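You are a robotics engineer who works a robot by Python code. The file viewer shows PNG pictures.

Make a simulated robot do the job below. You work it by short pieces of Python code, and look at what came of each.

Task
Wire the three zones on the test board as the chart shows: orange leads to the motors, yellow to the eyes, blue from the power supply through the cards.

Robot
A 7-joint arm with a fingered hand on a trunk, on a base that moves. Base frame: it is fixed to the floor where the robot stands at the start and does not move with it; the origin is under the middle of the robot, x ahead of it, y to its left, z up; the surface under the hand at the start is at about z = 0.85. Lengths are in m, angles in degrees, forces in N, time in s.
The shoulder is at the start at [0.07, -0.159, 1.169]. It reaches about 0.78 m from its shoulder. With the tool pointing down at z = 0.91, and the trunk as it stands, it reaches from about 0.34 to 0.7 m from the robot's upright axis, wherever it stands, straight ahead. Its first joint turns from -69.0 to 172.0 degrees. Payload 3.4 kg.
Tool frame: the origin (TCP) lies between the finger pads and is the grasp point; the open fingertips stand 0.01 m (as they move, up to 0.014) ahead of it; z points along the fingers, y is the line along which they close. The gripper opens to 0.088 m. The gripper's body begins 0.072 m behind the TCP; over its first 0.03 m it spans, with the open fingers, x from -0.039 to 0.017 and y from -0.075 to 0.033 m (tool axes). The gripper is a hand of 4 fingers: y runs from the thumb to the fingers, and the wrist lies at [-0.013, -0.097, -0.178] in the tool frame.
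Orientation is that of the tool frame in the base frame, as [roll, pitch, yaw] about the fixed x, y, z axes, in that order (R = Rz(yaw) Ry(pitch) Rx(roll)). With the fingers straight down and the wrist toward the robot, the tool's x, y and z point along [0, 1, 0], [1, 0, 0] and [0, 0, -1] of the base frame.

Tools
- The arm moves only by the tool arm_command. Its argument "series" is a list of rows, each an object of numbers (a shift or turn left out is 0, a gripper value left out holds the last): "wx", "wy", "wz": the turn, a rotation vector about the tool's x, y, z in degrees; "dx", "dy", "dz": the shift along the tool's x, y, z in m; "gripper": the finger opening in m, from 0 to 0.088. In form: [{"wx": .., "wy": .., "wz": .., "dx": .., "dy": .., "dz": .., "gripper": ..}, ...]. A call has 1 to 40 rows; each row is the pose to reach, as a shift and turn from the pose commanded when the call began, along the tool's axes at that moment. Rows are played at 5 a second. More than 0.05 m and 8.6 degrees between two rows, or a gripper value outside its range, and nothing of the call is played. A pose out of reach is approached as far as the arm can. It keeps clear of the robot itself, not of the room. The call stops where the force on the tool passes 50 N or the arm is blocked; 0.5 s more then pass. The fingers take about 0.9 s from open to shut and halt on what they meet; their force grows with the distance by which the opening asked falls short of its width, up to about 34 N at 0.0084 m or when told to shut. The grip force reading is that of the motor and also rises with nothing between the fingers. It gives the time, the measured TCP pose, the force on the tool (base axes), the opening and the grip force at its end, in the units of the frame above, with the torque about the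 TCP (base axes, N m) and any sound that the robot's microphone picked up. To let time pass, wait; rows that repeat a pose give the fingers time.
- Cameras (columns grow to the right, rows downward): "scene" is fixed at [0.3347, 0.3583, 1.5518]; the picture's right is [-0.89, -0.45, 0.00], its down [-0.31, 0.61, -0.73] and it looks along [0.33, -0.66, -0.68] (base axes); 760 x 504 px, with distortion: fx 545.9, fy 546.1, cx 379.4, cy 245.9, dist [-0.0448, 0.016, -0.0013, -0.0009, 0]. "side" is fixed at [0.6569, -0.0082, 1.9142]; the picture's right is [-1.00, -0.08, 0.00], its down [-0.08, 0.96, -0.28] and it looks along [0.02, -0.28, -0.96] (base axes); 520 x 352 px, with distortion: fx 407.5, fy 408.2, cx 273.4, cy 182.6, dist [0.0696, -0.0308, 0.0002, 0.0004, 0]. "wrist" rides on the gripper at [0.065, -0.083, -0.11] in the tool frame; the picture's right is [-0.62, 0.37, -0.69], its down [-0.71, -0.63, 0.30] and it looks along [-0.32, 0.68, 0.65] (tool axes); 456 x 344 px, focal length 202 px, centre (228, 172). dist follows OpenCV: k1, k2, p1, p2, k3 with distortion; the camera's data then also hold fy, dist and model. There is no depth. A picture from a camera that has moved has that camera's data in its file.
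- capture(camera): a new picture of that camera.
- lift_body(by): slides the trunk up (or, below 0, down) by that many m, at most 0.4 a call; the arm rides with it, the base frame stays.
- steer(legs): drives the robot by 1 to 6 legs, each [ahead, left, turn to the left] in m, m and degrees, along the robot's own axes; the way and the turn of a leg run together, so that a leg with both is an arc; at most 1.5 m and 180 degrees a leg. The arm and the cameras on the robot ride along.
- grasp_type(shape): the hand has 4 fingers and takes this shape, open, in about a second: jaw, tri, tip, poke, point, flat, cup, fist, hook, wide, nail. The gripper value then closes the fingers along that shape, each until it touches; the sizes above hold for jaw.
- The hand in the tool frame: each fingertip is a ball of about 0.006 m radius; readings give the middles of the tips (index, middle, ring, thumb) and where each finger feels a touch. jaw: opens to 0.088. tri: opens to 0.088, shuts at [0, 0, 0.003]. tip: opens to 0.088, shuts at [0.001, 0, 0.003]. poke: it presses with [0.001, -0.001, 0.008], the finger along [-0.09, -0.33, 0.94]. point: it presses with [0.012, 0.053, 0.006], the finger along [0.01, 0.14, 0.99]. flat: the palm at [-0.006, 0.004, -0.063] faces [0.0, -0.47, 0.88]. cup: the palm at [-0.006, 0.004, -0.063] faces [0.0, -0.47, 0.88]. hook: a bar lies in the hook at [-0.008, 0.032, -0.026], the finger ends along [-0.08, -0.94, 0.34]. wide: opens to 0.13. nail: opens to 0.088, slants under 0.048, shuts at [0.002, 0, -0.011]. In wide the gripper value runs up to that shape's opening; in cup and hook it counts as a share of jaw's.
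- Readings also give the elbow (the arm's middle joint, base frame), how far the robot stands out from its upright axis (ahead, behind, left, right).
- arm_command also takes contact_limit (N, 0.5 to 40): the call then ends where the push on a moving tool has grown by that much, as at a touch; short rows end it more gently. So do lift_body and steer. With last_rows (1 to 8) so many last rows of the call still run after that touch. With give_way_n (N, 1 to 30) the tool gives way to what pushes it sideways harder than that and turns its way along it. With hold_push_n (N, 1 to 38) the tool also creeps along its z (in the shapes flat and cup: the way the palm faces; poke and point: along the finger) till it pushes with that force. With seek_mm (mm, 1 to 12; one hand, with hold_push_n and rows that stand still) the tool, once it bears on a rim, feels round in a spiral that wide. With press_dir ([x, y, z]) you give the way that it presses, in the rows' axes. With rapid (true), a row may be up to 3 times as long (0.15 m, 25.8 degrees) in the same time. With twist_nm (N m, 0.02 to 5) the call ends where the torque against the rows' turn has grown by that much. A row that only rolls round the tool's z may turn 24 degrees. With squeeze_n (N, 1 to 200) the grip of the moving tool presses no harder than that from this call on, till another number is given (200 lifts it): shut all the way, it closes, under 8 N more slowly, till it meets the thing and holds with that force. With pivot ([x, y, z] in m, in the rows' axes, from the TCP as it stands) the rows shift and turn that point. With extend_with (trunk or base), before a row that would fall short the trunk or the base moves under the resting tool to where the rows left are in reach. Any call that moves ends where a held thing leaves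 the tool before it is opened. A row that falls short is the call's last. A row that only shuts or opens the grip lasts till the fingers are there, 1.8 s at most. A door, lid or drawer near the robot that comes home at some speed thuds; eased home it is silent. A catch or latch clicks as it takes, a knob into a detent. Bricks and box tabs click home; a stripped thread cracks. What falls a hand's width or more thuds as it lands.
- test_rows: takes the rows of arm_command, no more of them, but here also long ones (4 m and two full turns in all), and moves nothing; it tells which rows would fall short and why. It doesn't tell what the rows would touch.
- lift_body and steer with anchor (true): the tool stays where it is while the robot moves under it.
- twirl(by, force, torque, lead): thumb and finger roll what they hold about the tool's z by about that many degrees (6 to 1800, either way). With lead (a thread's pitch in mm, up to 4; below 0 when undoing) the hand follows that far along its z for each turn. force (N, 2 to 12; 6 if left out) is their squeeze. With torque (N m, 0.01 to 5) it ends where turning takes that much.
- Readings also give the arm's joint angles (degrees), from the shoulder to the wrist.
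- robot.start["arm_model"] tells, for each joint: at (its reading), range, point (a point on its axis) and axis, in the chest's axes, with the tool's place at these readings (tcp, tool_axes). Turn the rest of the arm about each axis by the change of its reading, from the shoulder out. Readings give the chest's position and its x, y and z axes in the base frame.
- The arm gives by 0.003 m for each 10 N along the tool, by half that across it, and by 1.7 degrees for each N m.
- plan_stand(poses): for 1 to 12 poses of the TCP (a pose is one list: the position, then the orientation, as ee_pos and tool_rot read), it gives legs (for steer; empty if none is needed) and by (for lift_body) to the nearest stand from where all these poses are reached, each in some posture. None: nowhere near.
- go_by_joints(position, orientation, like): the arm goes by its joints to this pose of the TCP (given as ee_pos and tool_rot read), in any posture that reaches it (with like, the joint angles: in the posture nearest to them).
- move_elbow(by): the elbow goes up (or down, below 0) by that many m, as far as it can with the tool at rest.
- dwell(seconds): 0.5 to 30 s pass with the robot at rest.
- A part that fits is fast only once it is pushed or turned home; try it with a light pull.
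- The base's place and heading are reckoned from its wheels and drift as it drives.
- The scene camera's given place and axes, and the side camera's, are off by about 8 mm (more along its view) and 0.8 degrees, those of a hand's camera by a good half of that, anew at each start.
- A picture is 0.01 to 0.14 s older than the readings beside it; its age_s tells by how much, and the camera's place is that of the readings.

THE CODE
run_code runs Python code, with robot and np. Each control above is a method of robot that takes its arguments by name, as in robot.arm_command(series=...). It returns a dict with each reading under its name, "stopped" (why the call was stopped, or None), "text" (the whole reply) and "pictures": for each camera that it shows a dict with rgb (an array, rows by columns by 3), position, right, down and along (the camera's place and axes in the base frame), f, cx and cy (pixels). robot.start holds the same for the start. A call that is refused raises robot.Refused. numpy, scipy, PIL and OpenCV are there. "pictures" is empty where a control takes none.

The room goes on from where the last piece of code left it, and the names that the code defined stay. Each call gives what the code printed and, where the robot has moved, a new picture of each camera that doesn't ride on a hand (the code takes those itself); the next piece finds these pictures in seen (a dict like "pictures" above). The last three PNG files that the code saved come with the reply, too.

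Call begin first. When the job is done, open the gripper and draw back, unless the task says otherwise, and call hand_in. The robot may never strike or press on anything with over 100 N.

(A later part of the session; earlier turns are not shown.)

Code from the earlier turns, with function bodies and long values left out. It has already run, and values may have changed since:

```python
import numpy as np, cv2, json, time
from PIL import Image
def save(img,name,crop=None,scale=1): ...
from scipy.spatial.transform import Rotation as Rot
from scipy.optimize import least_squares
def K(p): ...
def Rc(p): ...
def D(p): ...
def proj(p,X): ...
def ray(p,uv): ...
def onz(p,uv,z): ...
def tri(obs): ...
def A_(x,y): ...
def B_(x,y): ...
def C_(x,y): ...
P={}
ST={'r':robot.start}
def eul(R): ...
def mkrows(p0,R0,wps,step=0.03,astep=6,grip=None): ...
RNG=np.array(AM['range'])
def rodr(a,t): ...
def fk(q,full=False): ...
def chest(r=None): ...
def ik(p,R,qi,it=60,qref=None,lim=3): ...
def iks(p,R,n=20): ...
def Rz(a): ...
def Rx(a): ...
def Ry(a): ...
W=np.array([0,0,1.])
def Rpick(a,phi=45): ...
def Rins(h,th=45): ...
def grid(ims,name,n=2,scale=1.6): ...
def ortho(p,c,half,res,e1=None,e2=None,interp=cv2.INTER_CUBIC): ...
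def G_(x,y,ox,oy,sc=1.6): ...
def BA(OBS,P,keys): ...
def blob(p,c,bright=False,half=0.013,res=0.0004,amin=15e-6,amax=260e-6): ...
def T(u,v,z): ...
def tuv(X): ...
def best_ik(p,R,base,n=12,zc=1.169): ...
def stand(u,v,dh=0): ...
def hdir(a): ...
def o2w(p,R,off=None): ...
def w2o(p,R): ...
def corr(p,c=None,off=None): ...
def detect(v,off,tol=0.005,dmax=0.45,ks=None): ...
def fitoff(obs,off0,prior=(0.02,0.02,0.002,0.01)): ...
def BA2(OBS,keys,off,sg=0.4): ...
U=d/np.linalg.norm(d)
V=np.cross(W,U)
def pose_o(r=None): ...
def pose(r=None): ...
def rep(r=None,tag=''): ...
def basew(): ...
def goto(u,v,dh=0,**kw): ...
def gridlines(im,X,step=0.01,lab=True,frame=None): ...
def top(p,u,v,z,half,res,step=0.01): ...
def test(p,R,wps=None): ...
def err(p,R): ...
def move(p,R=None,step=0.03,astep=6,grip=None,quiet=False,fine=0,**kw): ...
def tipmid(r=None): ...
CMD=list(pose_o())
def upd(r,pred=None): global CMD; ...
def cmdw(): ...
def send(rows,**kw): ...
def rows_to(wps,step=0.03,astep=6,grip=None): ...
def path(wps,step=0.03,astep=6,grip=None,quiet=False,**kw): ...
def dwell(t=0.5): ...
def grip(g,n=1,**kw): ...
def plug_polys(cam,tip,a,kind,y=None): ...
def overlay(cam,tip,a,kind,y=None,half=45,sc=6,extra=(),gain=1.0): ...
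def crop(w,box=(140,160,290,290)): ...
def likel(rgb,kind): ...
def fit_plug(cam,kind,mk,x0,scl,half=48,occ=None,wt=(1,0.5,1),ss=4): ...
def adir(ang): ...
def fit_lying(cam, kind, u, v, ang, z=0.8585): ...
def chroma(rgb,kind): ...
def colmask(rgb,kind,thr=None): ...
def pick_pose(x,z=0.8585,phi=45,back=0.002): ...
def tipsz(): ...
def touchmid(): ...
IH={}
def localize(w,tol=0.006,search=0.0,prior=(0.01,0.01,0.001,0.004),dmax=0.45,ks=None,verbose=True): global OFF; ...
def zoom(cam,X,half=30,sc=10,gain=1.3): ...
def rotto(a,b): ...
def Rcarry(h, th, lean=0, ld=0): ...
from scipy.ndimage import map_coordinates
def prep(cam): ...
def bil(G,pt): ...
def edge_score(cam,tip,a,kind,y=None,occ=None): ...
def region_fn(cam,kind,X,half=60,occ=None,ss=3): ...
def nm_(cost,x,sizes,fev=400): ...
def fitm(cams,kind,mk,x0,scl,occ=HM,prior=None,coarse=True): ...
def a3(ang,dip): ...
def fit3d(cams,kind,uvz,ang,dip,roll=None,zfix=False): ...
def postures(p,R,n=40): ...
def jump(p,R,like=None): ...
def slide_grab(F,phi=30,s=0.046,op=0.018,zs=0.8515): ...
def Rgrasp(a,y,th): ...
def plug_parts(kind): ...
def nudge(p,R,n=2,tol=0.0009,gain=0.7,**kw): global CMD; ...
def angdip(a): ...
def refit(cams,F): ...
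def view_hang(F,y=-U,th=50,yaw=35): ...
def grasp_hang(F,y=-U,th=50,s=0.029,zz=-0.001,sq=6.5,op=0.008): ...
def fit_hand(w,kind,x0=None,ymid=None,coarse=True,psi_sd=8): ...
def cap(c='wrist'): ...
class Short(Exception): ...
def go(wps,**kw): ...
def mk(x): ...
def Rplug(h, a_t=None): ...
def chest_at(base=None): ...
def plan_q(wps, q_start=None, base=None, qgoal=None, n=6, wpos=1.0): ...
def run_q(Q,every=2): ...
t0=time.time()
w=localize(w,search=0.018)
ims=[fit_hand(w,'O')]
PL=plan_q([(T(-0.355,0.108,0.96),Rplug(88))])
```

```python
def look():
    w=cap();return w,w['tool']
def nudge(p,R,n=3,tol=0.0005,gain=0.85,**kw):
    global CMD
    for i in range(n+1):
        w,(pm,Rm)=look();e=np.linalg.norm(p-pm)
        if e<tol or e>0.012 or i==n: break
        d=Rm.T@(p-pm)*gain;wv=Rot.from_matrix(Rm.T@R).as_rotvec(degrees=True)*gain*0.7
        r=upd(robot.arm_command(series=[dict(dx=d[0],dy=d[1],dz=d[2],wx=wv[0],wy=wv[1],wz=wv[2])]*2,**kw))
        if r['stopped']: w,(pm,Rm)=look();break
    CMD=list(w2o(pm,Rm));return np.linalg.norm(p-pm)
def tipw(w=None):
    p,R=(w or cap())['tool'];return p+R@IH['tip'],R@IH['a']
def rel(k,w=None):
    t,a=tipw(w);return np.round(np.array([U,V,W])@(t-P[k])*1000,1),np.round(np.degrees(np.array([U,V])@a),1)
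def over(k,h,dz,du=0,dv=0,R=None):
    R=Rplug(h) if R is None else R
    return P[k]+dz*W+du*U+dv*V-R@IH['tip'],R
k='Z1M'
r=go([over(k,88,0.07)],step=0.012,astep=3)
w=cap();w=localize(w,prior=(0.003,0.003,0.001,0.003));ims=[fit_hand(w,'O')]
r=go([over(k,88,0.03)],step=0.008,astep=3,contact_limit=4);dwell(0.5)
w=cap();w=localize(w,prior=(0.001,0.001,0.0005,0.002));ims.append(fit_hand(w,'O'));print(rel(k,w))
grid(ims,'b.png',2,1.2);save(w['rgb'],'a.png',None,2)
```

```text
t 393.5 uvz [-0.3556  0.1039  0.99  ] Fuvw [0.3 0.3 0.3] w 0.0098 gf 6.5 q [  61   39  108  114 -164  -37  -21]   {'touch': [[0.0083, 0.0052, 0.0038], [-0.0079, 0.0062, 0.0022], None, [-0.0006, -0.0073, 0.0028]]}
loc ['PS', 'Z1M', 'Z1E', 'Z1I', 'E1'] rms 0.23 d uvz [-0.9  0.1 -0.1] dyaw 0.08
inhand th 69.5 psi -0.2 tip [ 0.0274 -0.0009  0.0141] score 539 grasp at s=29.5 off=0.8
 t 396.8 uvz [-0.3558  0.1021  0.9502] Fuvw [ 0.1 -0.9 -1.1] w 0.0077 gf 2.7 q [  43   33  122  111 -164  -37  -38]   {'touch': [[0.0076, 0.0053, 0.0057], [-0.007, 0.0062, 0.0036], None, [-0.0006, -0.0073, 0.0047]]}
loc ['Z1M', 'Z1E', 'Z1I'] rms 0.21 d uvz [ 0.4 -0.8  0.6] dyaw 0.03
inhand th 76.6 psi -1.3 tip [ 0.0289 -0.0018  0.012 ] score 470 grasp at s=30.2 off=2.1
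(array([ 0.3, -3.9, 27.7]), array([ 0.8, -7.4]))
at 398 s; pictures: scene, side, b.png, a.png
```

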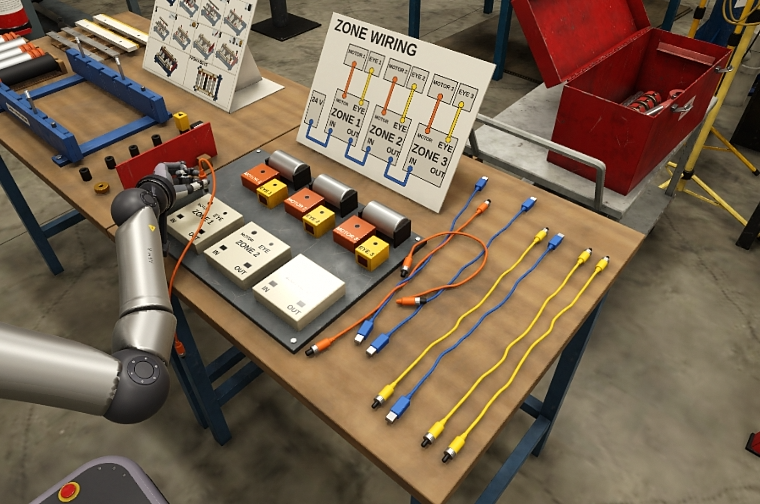

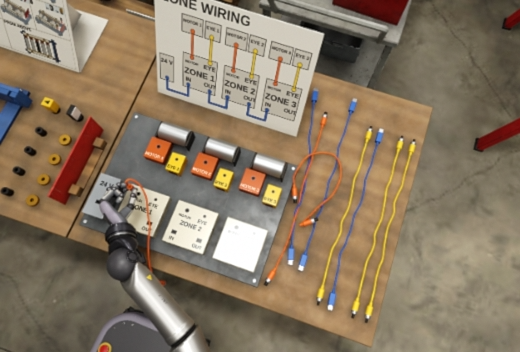

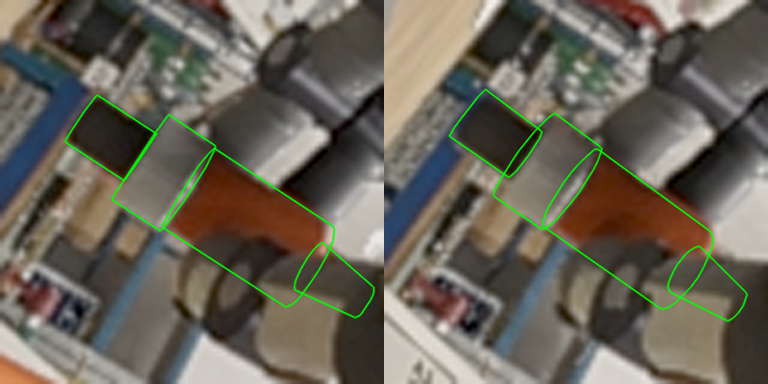

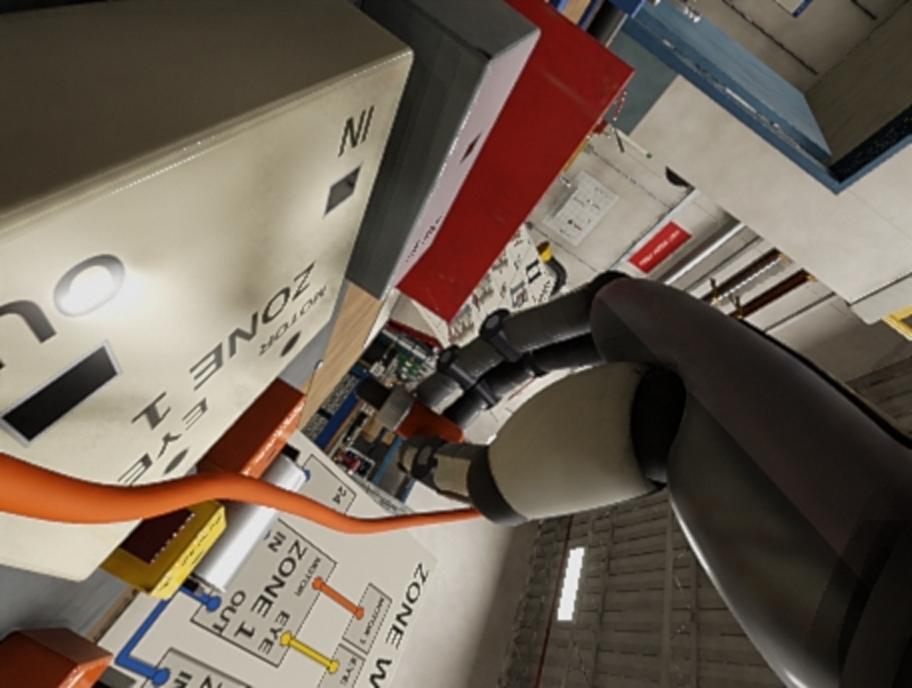

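```python
R=w['tool'][1]
p,R=over(k,88,0.005,R=R)
r=path([(p,R)],step=0.008,contact_limit=4,quiet=True);e=nudge(p,R,n=2);w1=cap();print(rel(k,w1),e);rep()
r=path([(p-0.011*W,R)],step=0.002,contact_limit=2);w2=cap();print(rel(k,w2))
ims=[overlay(v,*tipw(v),'O',half=40,sc=6,gain=1.3,extra=[P[k]]) for v in (w1,w2)];grid(ims,'a.png',2,1.3)
```

```text
(array([0.2, 1.9, 3.8]), array([ 0.7, -7.3])) 0.0022400505809717667
 t 401.6 uvz [-0.3566  0.1088  0.9253] Fuvw [ 0.2  0.2 -1. ] w 0.0086 gf 2.4 q [  37   30  125  107 -164  -34  -44]   {'touch': [[0.0062, 0.0047, 0.0062], [-0.0071, 0.0063, 0.0036], None, [-0.0016, -0.0072, 0.0037]]}
 t 403.2 uvz [-0.3553  0.1082  0.9204] Fuvw [ 0.5 -0.  -0.3] w 0.0079 gf 2.3 q [  36   30  126  107 -164  -34  -45] STOP: stopped in row 5: the force on the tool changed by as much as was asked; the commanded pose now lies on the row's line, as far along as the tool got {'stopped in row 5': "the force on the tool changed by as much as was asked; the commanded pose now lies on the row's line, as far along as the tool got"}
(array([ 1.8,  1.5, -2. ]), array([ 0.7, -7.3]))
at 403 s; pictures: scene, side, a.png
```

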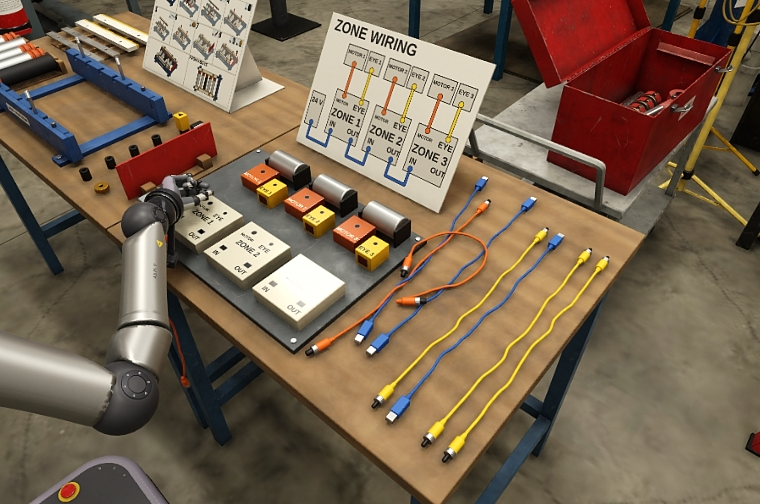

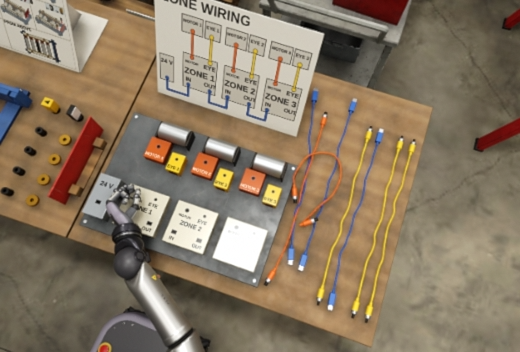

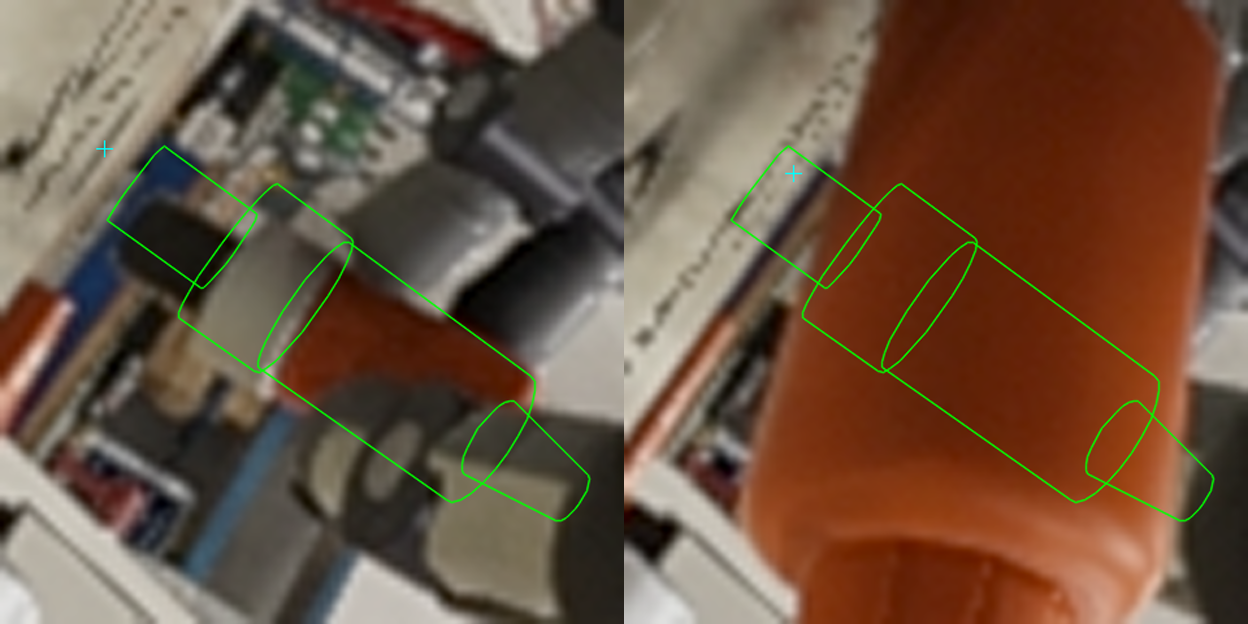

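```python
save((255*(w2['rgb']/255.)**0.8).astype(np.uint8),'a.png',None,2.5)
save(seen['scene']['rgb'],'b.png',(100,160,260,400),5)
save(seen['side']['rgb'],'c.png',(90,165,190,305),7)
```

```text
at 403 s; pictures: a.png, b.png, c.png
```

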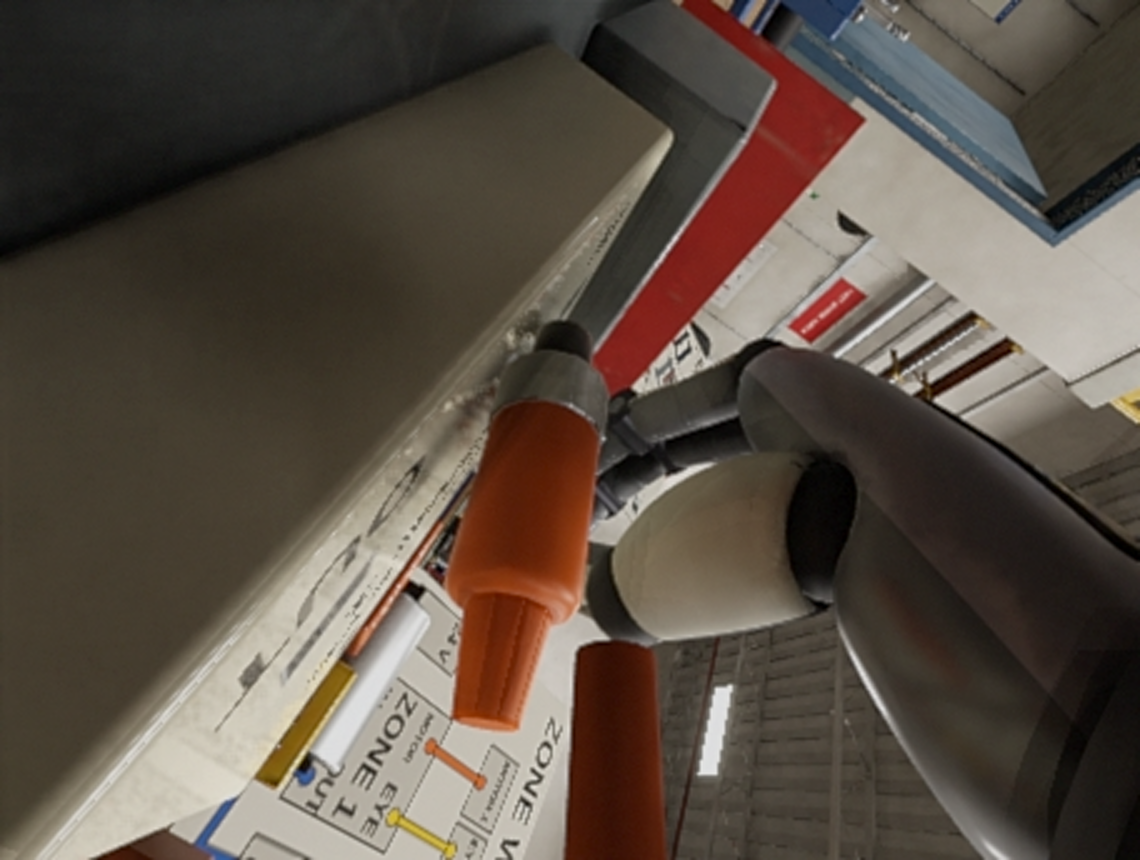

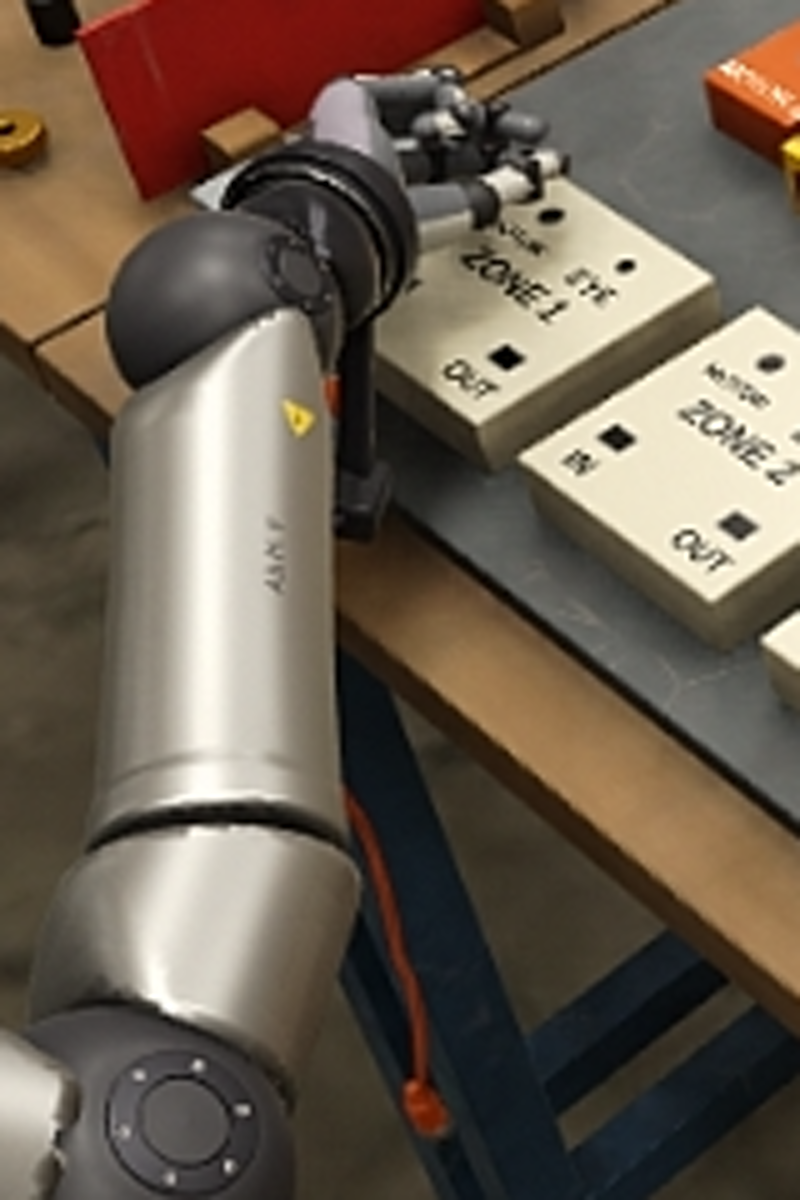

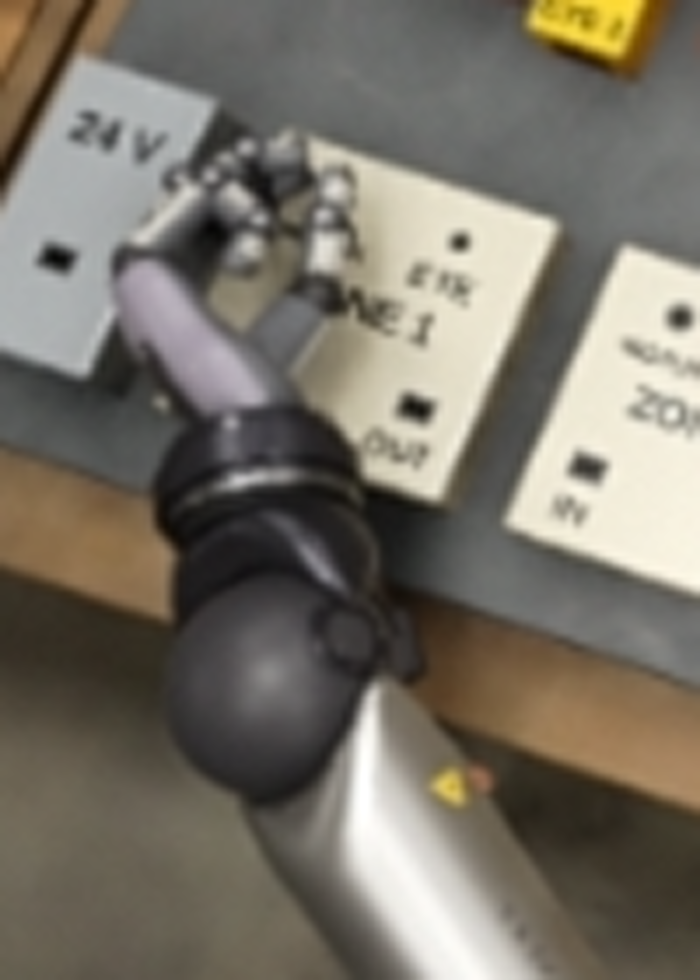

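```python
w=cap();c=cap('scene');d=cap('side')
grid([w['rgb']],'a.png',1,1.5);save(c['rgb'],'b.png',None,1.6);save(d['rgb'],'c.png',None,1.6)
```

```text
at 404 s; pictures: a.png, b.png, c.png
```

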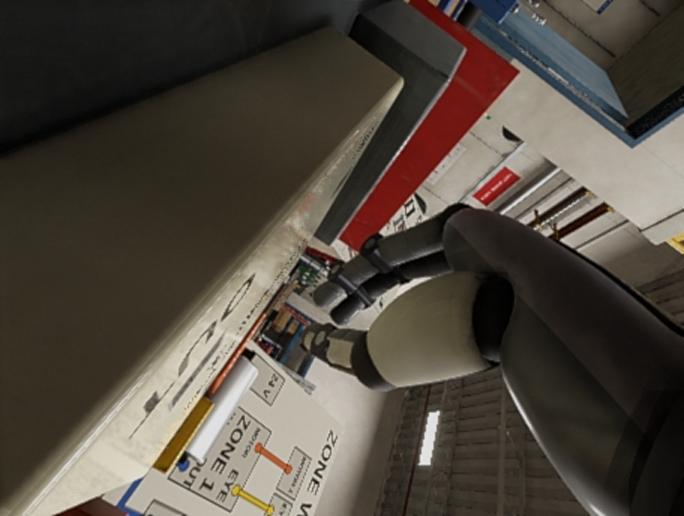

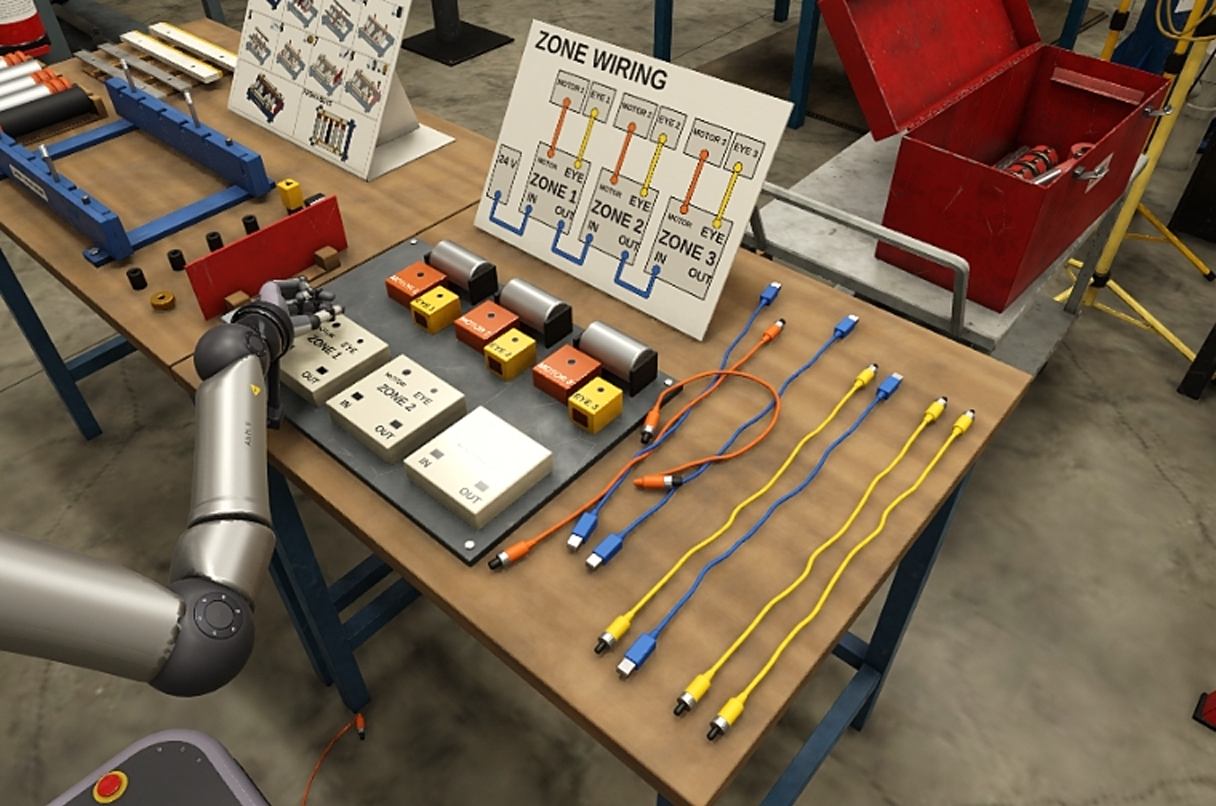

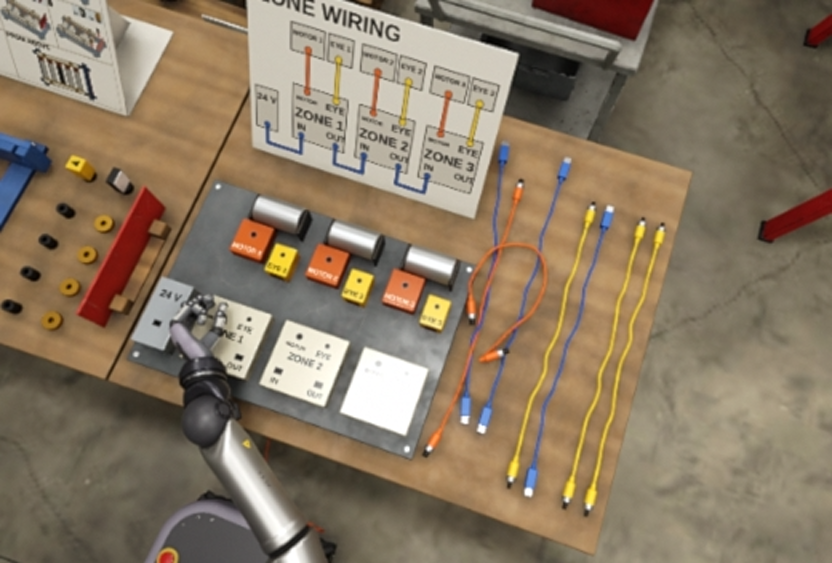

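```python
grip(0.03);p,R=cmdw();r=path([(p+0.08*W,R)])
r=jump(T(-0.15,-0.02,1.02),Rpick(-V,20))
wps=[(T(0.0,-0.17,0.95),Rpick(-V,35))];print(test(None,None,wps))
r=go(wps);w=cap();save(w['rgb'],'a.png',None,2.5)
c=cap('scene');print(tuv(onz(c,(225,452),0.005)),tuv(onz(c,(191,503),0.005)))
```

```text
t 406.3 uvz [-0.3557  0.1066  0.9983] Fuvw [ 0.6  0.  -0.3] w 0.029 gf 0.1 q [  46   32  126  113 -156  -44  -43]   {}
jump t 410.2 uvz [-0.1498 -0.0204  1.0197] Fuvw [ 0.3  0.2 -0.2] w 0.029 gf 0.0 q [132  37  28  83  -8 -78 -81]   {}
every row is in reach
 t 412.3 uvz [-0.0013 -0.1685  0.9502] Fuvw [ 0.5 -0.3  0.8] w 0.029 gf 0.0 q [145  60   2  93 -24 -89 -88]   {}
[-0.4074 -0.0339  0.005 ] [-0.3571 -0.1909  0.005 ]
at 412 s; pictures: scene, side, a.png
```

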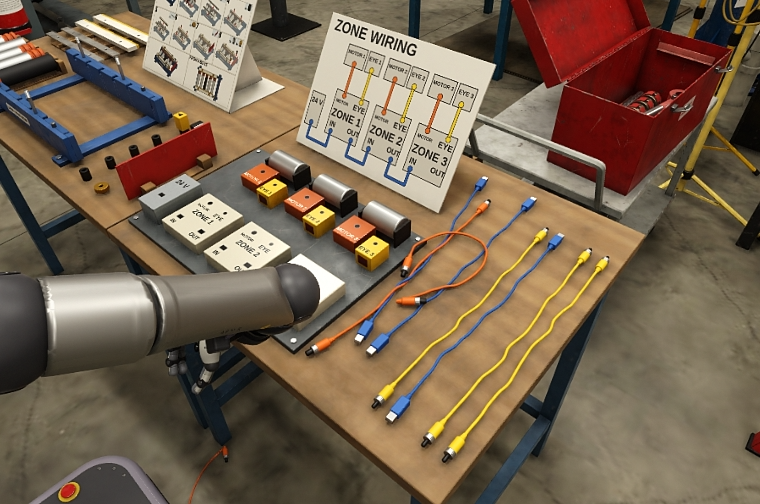

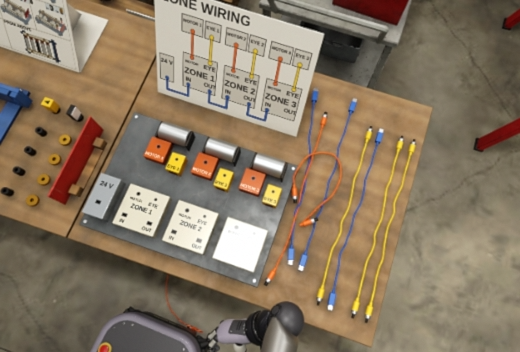

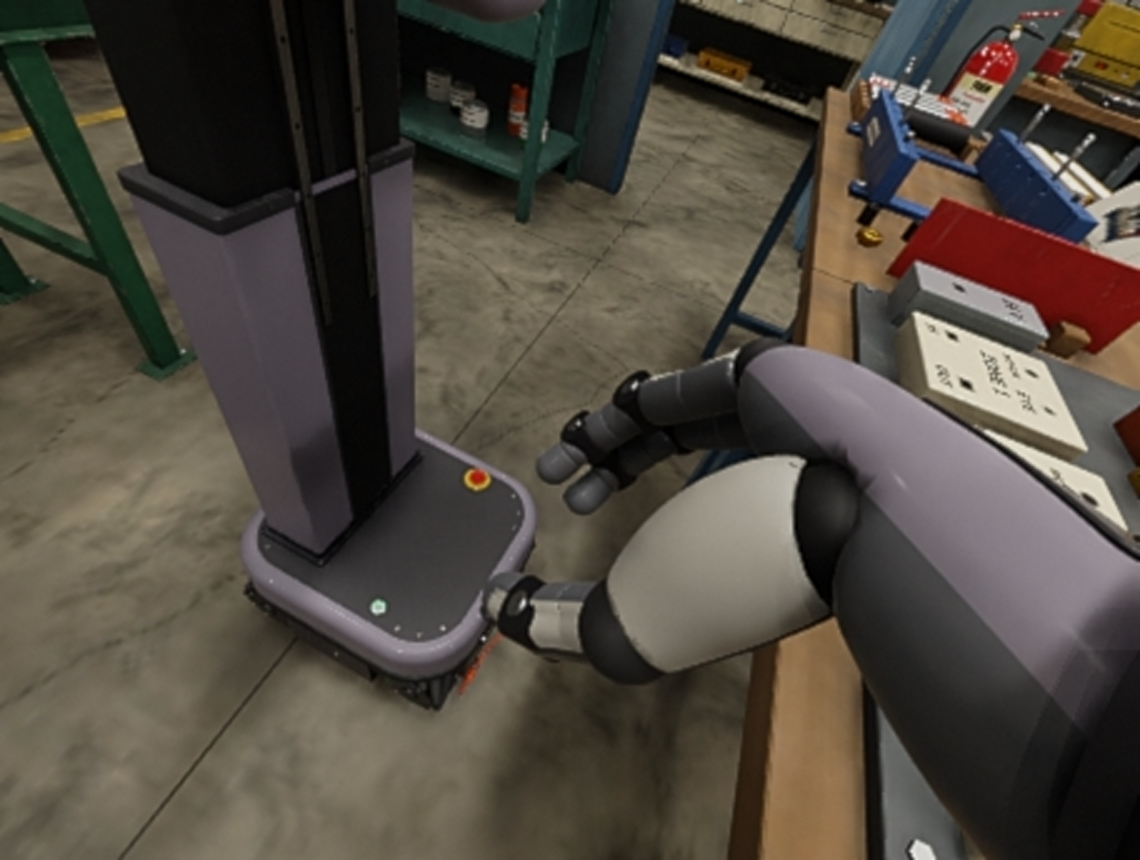

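```python
r=upd(robot.steer(legs=[[-0.32,0,0]]));b=basew();print(tuv([b[0],b[1],0]),r['stopped'])
r=go([(T(-0.1,-0.38,0.9),Rpick(adir(-150),0))])
r=upd(robot.lift_body(by=-0.35));rep(r)
r=upd(robot.lift_body(by=-0.2));rep(r);print(r['elbow'])
w=cap();d=cap('side');save(w['rgb'],'a.png',None,2.5)
Image.fromarray(top(d,-0.25,-0.15,0.005,(0.3,0.22),0.0007,0.05)).save('b.png')
```

```text
[-0.3457 -0.7838  0.    ] None
 t 418.2 uvz [-0.0994 -0.3817  0.9013] Fuvw [ 0.   0.4 -1.3] w 0.029 gf 0.0 q [157  46 -12 128 -23   0 -49]   {}
 t 422.9 uvz [-0.1005 -0.3827  0.5523] Fuvw [-0.3 -0.1  0. ] w 0.029 gf 0.0 q [157  46 -12 128 -21   0 -50]   {}
 t 425.9 uvz [-0.0986 -0.3818  0.3516] Fuvw [0.3 0.8 0.7] w 0.029 gf 0.0 q [156  46 -12 128 -20   1 -52]   {}
[0.8138, 0.5299, 0.7594]
at 426 s; pictures: scene, side, a.png, b.png
```

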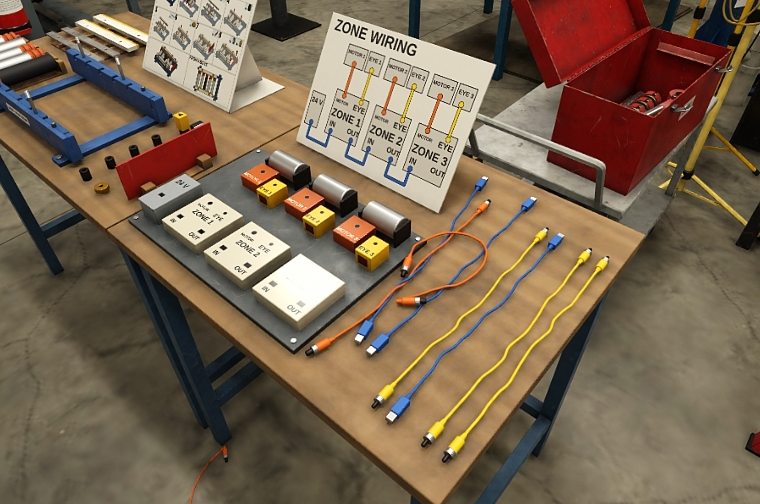

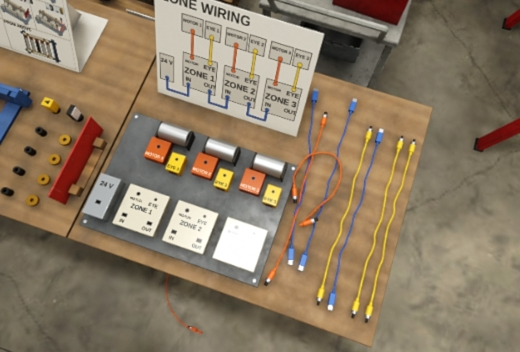

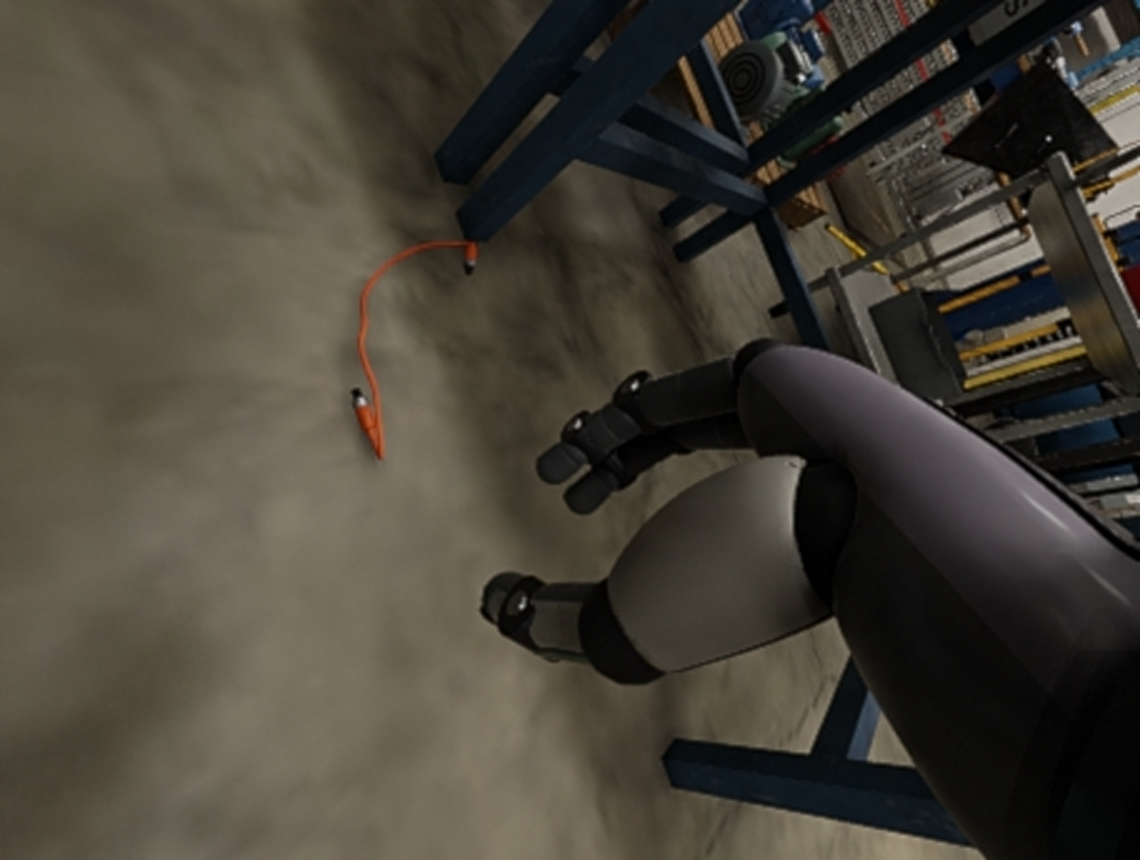

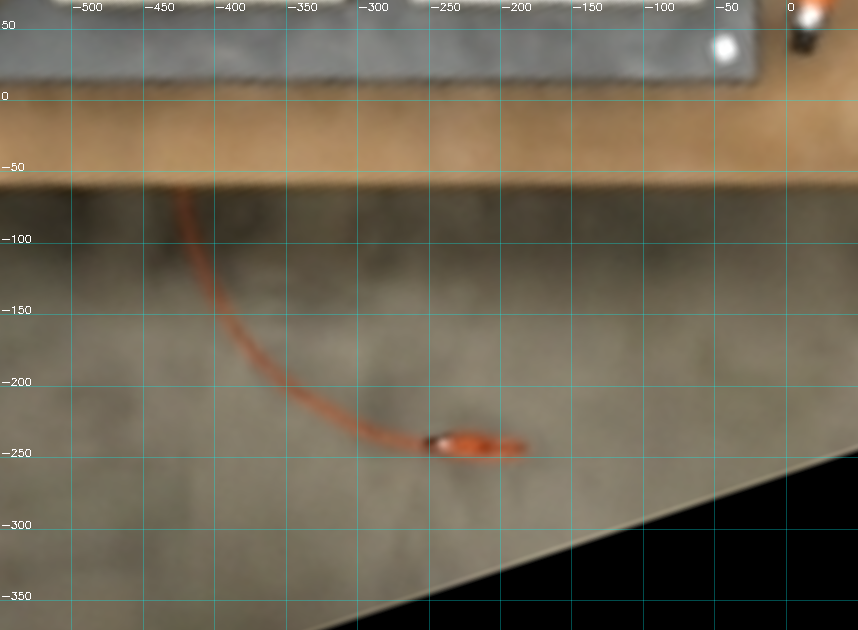

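```python
r=upd(robot.lift_body(by=-0.12))
r=go([(T(-0.17,-0.27,0.11),Rpick(adir(180),10))]);wa=cap()
r=go([(T(-0.20,-0.22,0.10),Rpick(adir(-130),10))]);wb=cap()
grid([wa['rgb'],wb['rgb']],'a.png',2,1.6)
```

```text
t 429.7 uvz [-0.1679 -0.269   0.1105] Fuvw [-0.3  0.1 -0.5] w 0.029 gf 0.0 q [111  29  17 101   1  21 -29]   {}
 t 432.8 uvz [-0.1993 -0.2191  0.0988] Fuvw [-0.2 -1.   1.2] w 0.029 gf 0.0 q [ 85  33  53  62 -24 -32 -62]   {}
at 433 s; pictures: scene, side, a.png
```

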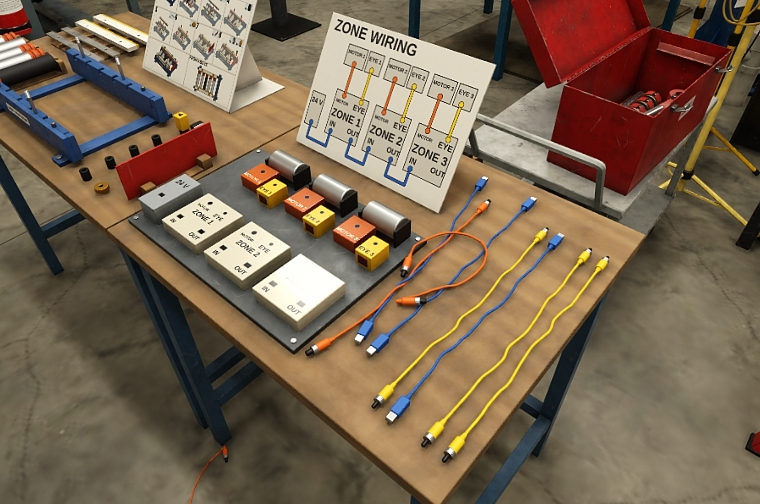

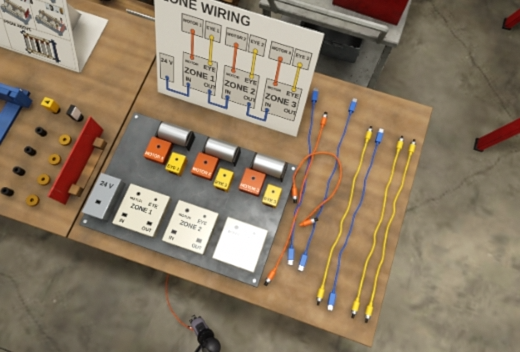

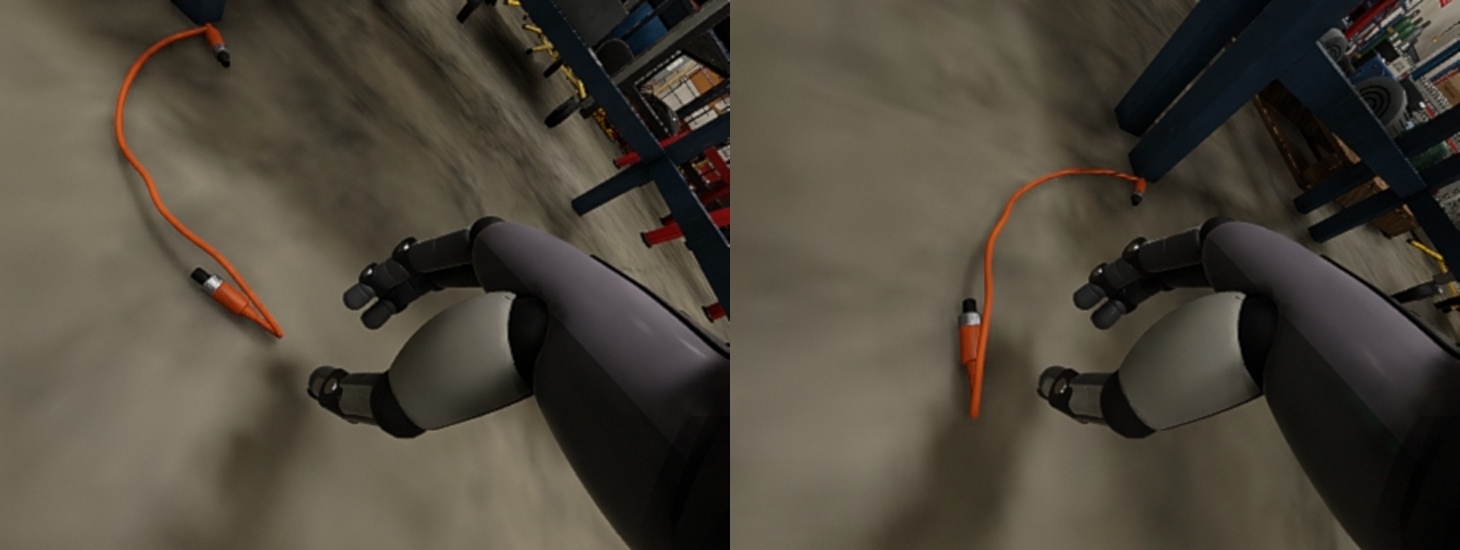

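```python
def trace(va,vb,kind,pts,zr=(0.0,0.08)):
    ma=cv2.GaussianBlur(chroma(va['rgb'],kind).astype(np.float32),(0,0),1.0);mb=cv2.GaussianBlur(chroma(vb['rgb'],kind).astype(np.float32),(0,0),1.0);out=[]
    for uv in pts:
        uv=np.array(uv,float);x,y=np.round(uv).astype(int);pa=np.clip(ma[y-3:y+4,x-3:x+4],0,None)**3
        yy,xx=np.mgrid[y-3:y+4,x-3:x+4];uv=np.array([(pa*xx).sum(),(pa*yy).sum()])/pa.sum()
        d=ray(va,uv);zs=np.arange(zr[0],zr[1],0.0005);X=va['position']+d*((zs-va['position'][2])/d[2])[:,None]
        q=proj(vb,X);sc=map_coordinates(mb,[q[:,1],q[:,0]],order=1);i=sc.argmax();out.append(X[i]);print(np.round(uv),tuv(X[i]),round(sc[i]))
    return out
CT=trace(wa,wb,'O',[np.array(q)/1.6 for q in [(279,333),(245,287),(222,259),(195,239),(170,217),(152,190),(130,157),(119,120),(128,78),(160,45)]])
F,im=fit3d([wa,wb],'O',(-0.235,-0.24,0.007),180,0);Image.fromarray(im).save('a.png')
```

```text
[173. 207.] [-0.1861 -0.2413  0.0215] 75
[153. 179.] [-0.2204 -0.2432  0.0445] 78
[139. 163.] [-0.2405 -0.2384  0.0445] 67
[122. 149.] [-0.261  -0.2351  0.0385] 66
[106. 136.] [-0.2818 -0.2302  0.0315] 65
[ 95. 119.] [-0.3022 -0.2211  0.0285] 60
[81. 98.] [-0.3325 -0.2056  0.0185] 58
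[74. 75.] [-0.3649 -0.1811  0.0085] 51
[80. 49.] [-0.3929 -0.1435  0.008 ] 50
[100.  28.] [-0.4195 -0.0834  0.0035] 44
fit3d O centre [-0.227  -0.2383  0.0118] ang -179.2 dip 1.5 y [-0.0136  0.9999 -0.0003] score 901
at 433 s; pictures: a.png
```

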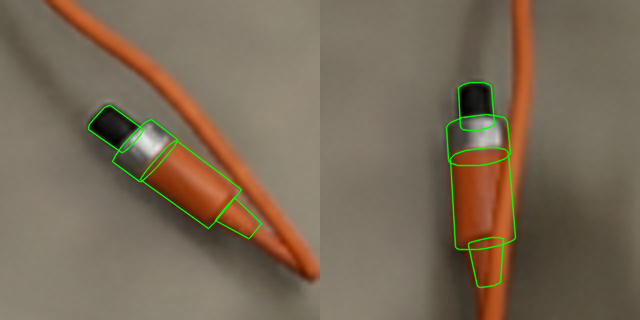

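```python
Rg=Rpick(adir(163),0);g=T(-0.283,-0.2295,0.016)
r=go([(g+0.06*W,Rg)],grip=0.04);e=nudge(g+0.06*W,Rg,n=1)
r=move(g-0.006*W,Rg,step=0.006,contact_limit=2.5);print(tipsz())
p,R=cmdw();r=path([(p+0.002*W,R)])
r=grip(0.0,2,squeeze_n=10);rep(r);print(r['fingertips']);w1=cap()
p,R=cmdw();r=path([(p+0.08*W,R)],step=0.01);w2=cap()
grid([w1['rgb'],w2['rgb']],'a.png',2,1.6)
```

```text
t 436.3 uvz [-0.2834 -0.23    0.0742] Fuvw [-0.5  0.7 -0.9] w 0.0383 gf 0.1 q [102  -8  16  82  59  32 -43]   {}
e 2.6mm 0.2deg t 439.9 uvz [-0.2825 -0.2279  0.0121] Fuvw [-0.5  0.2  0.6] w 0.0383 gf 0.0 q [ 90  -9  14  70  57  31 -43]   {'touch': [None, [-0.0107, 0.0251, 0.0102], None, [0.0029, -0.0308, 0.0101]]}
[array([-0.2816, -0.2009,  0.0092]), array([-0.2903, -0.2525,  0.0088])]
 t 440.5 uvz [-0.2828 -0.2284  0.0121] Fuvw [-0.3  0.8  0. ] w 0.0384 gf 0.1 q [ 90  -9  14  70  57  31 -42]   {}
 t 442.8 uvz [-0.2828 -0.2284  0.0122] Fuvw [0.9 0.1 0.3] w 0.0002 gf 10.4 q [ 90  -9  14  70  57  31 -42]   {'mean force': [-0.01, 0.23, -0.05]}
[[0.0079, -0.0002, 0.0024], [-0.0068, 0.0008, 0.0037], [-0.0215, -0.0066, -0.05], [0.0005, -0.0021, 0.0013]]
 t 445.1 uvz [-0.2827 -0.2307  0.0929] Fuvw [-0.3  0.3 -0.2] w 0.0002 gf 10.3 q [106  -8  17  86  61  32 -43]   {}
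at 445 s; pictures: scene, side, a.png
```

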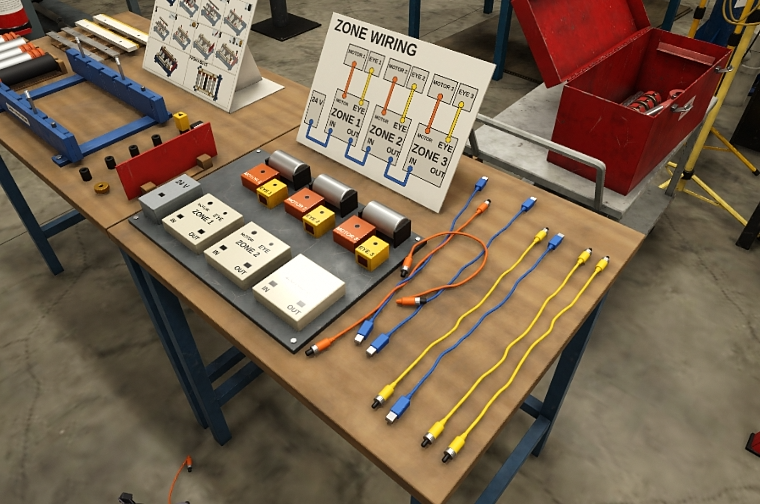

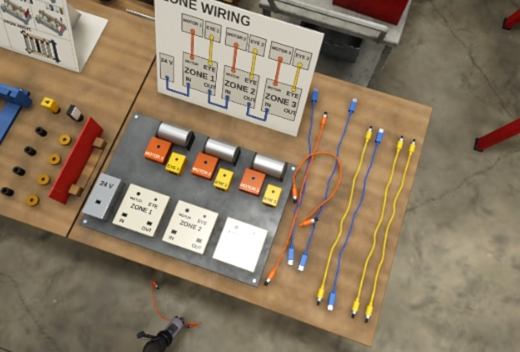

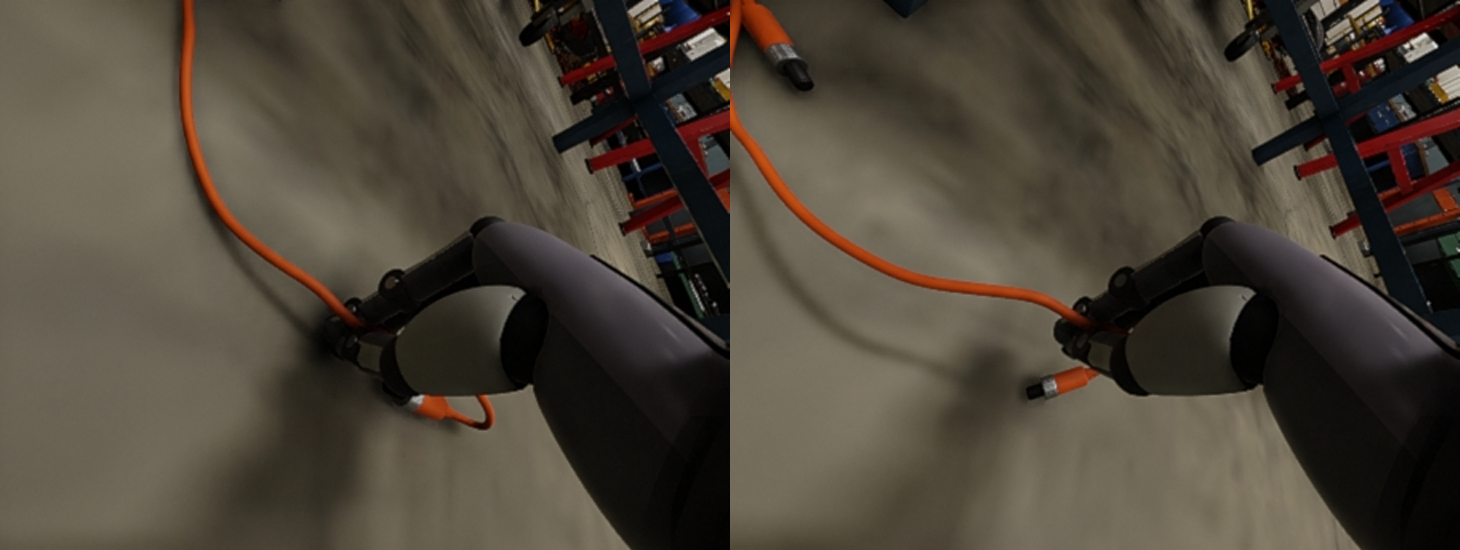

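```python
r=go([(T(-0.28,-0.28,0.25),Rg),(T(-0.26,-0.32,0.40),Rg)],step=0.01);dwell(1);w1=cap()
print(ST['r']['trunk travel left (down, up)'])
r=upd(robot.lift_body(by=0.15));rep(r);w2=cap()
grid([w1['rgb'],w2['rgb']],'a.png',2,1.6)
```

```text
t 453.6 uvz [-0.2591 -0.3208  0.4004] Fuvw [ 0.5  0.3 -0.4] w 0.0002 gf 10.5 q [163  14  30 121 106  43 -89]   {}
[-0.097, 0.743]
 t 457.1 uvz [-0.2588 -0.3215  0.5505] Fuvw [-0.7 -0.2  0.1] w 0.0002 gf 10.7 q [162  15  31 121 105  44 -89]   {}
at 457 s; pictures: scene, side, a.png
```

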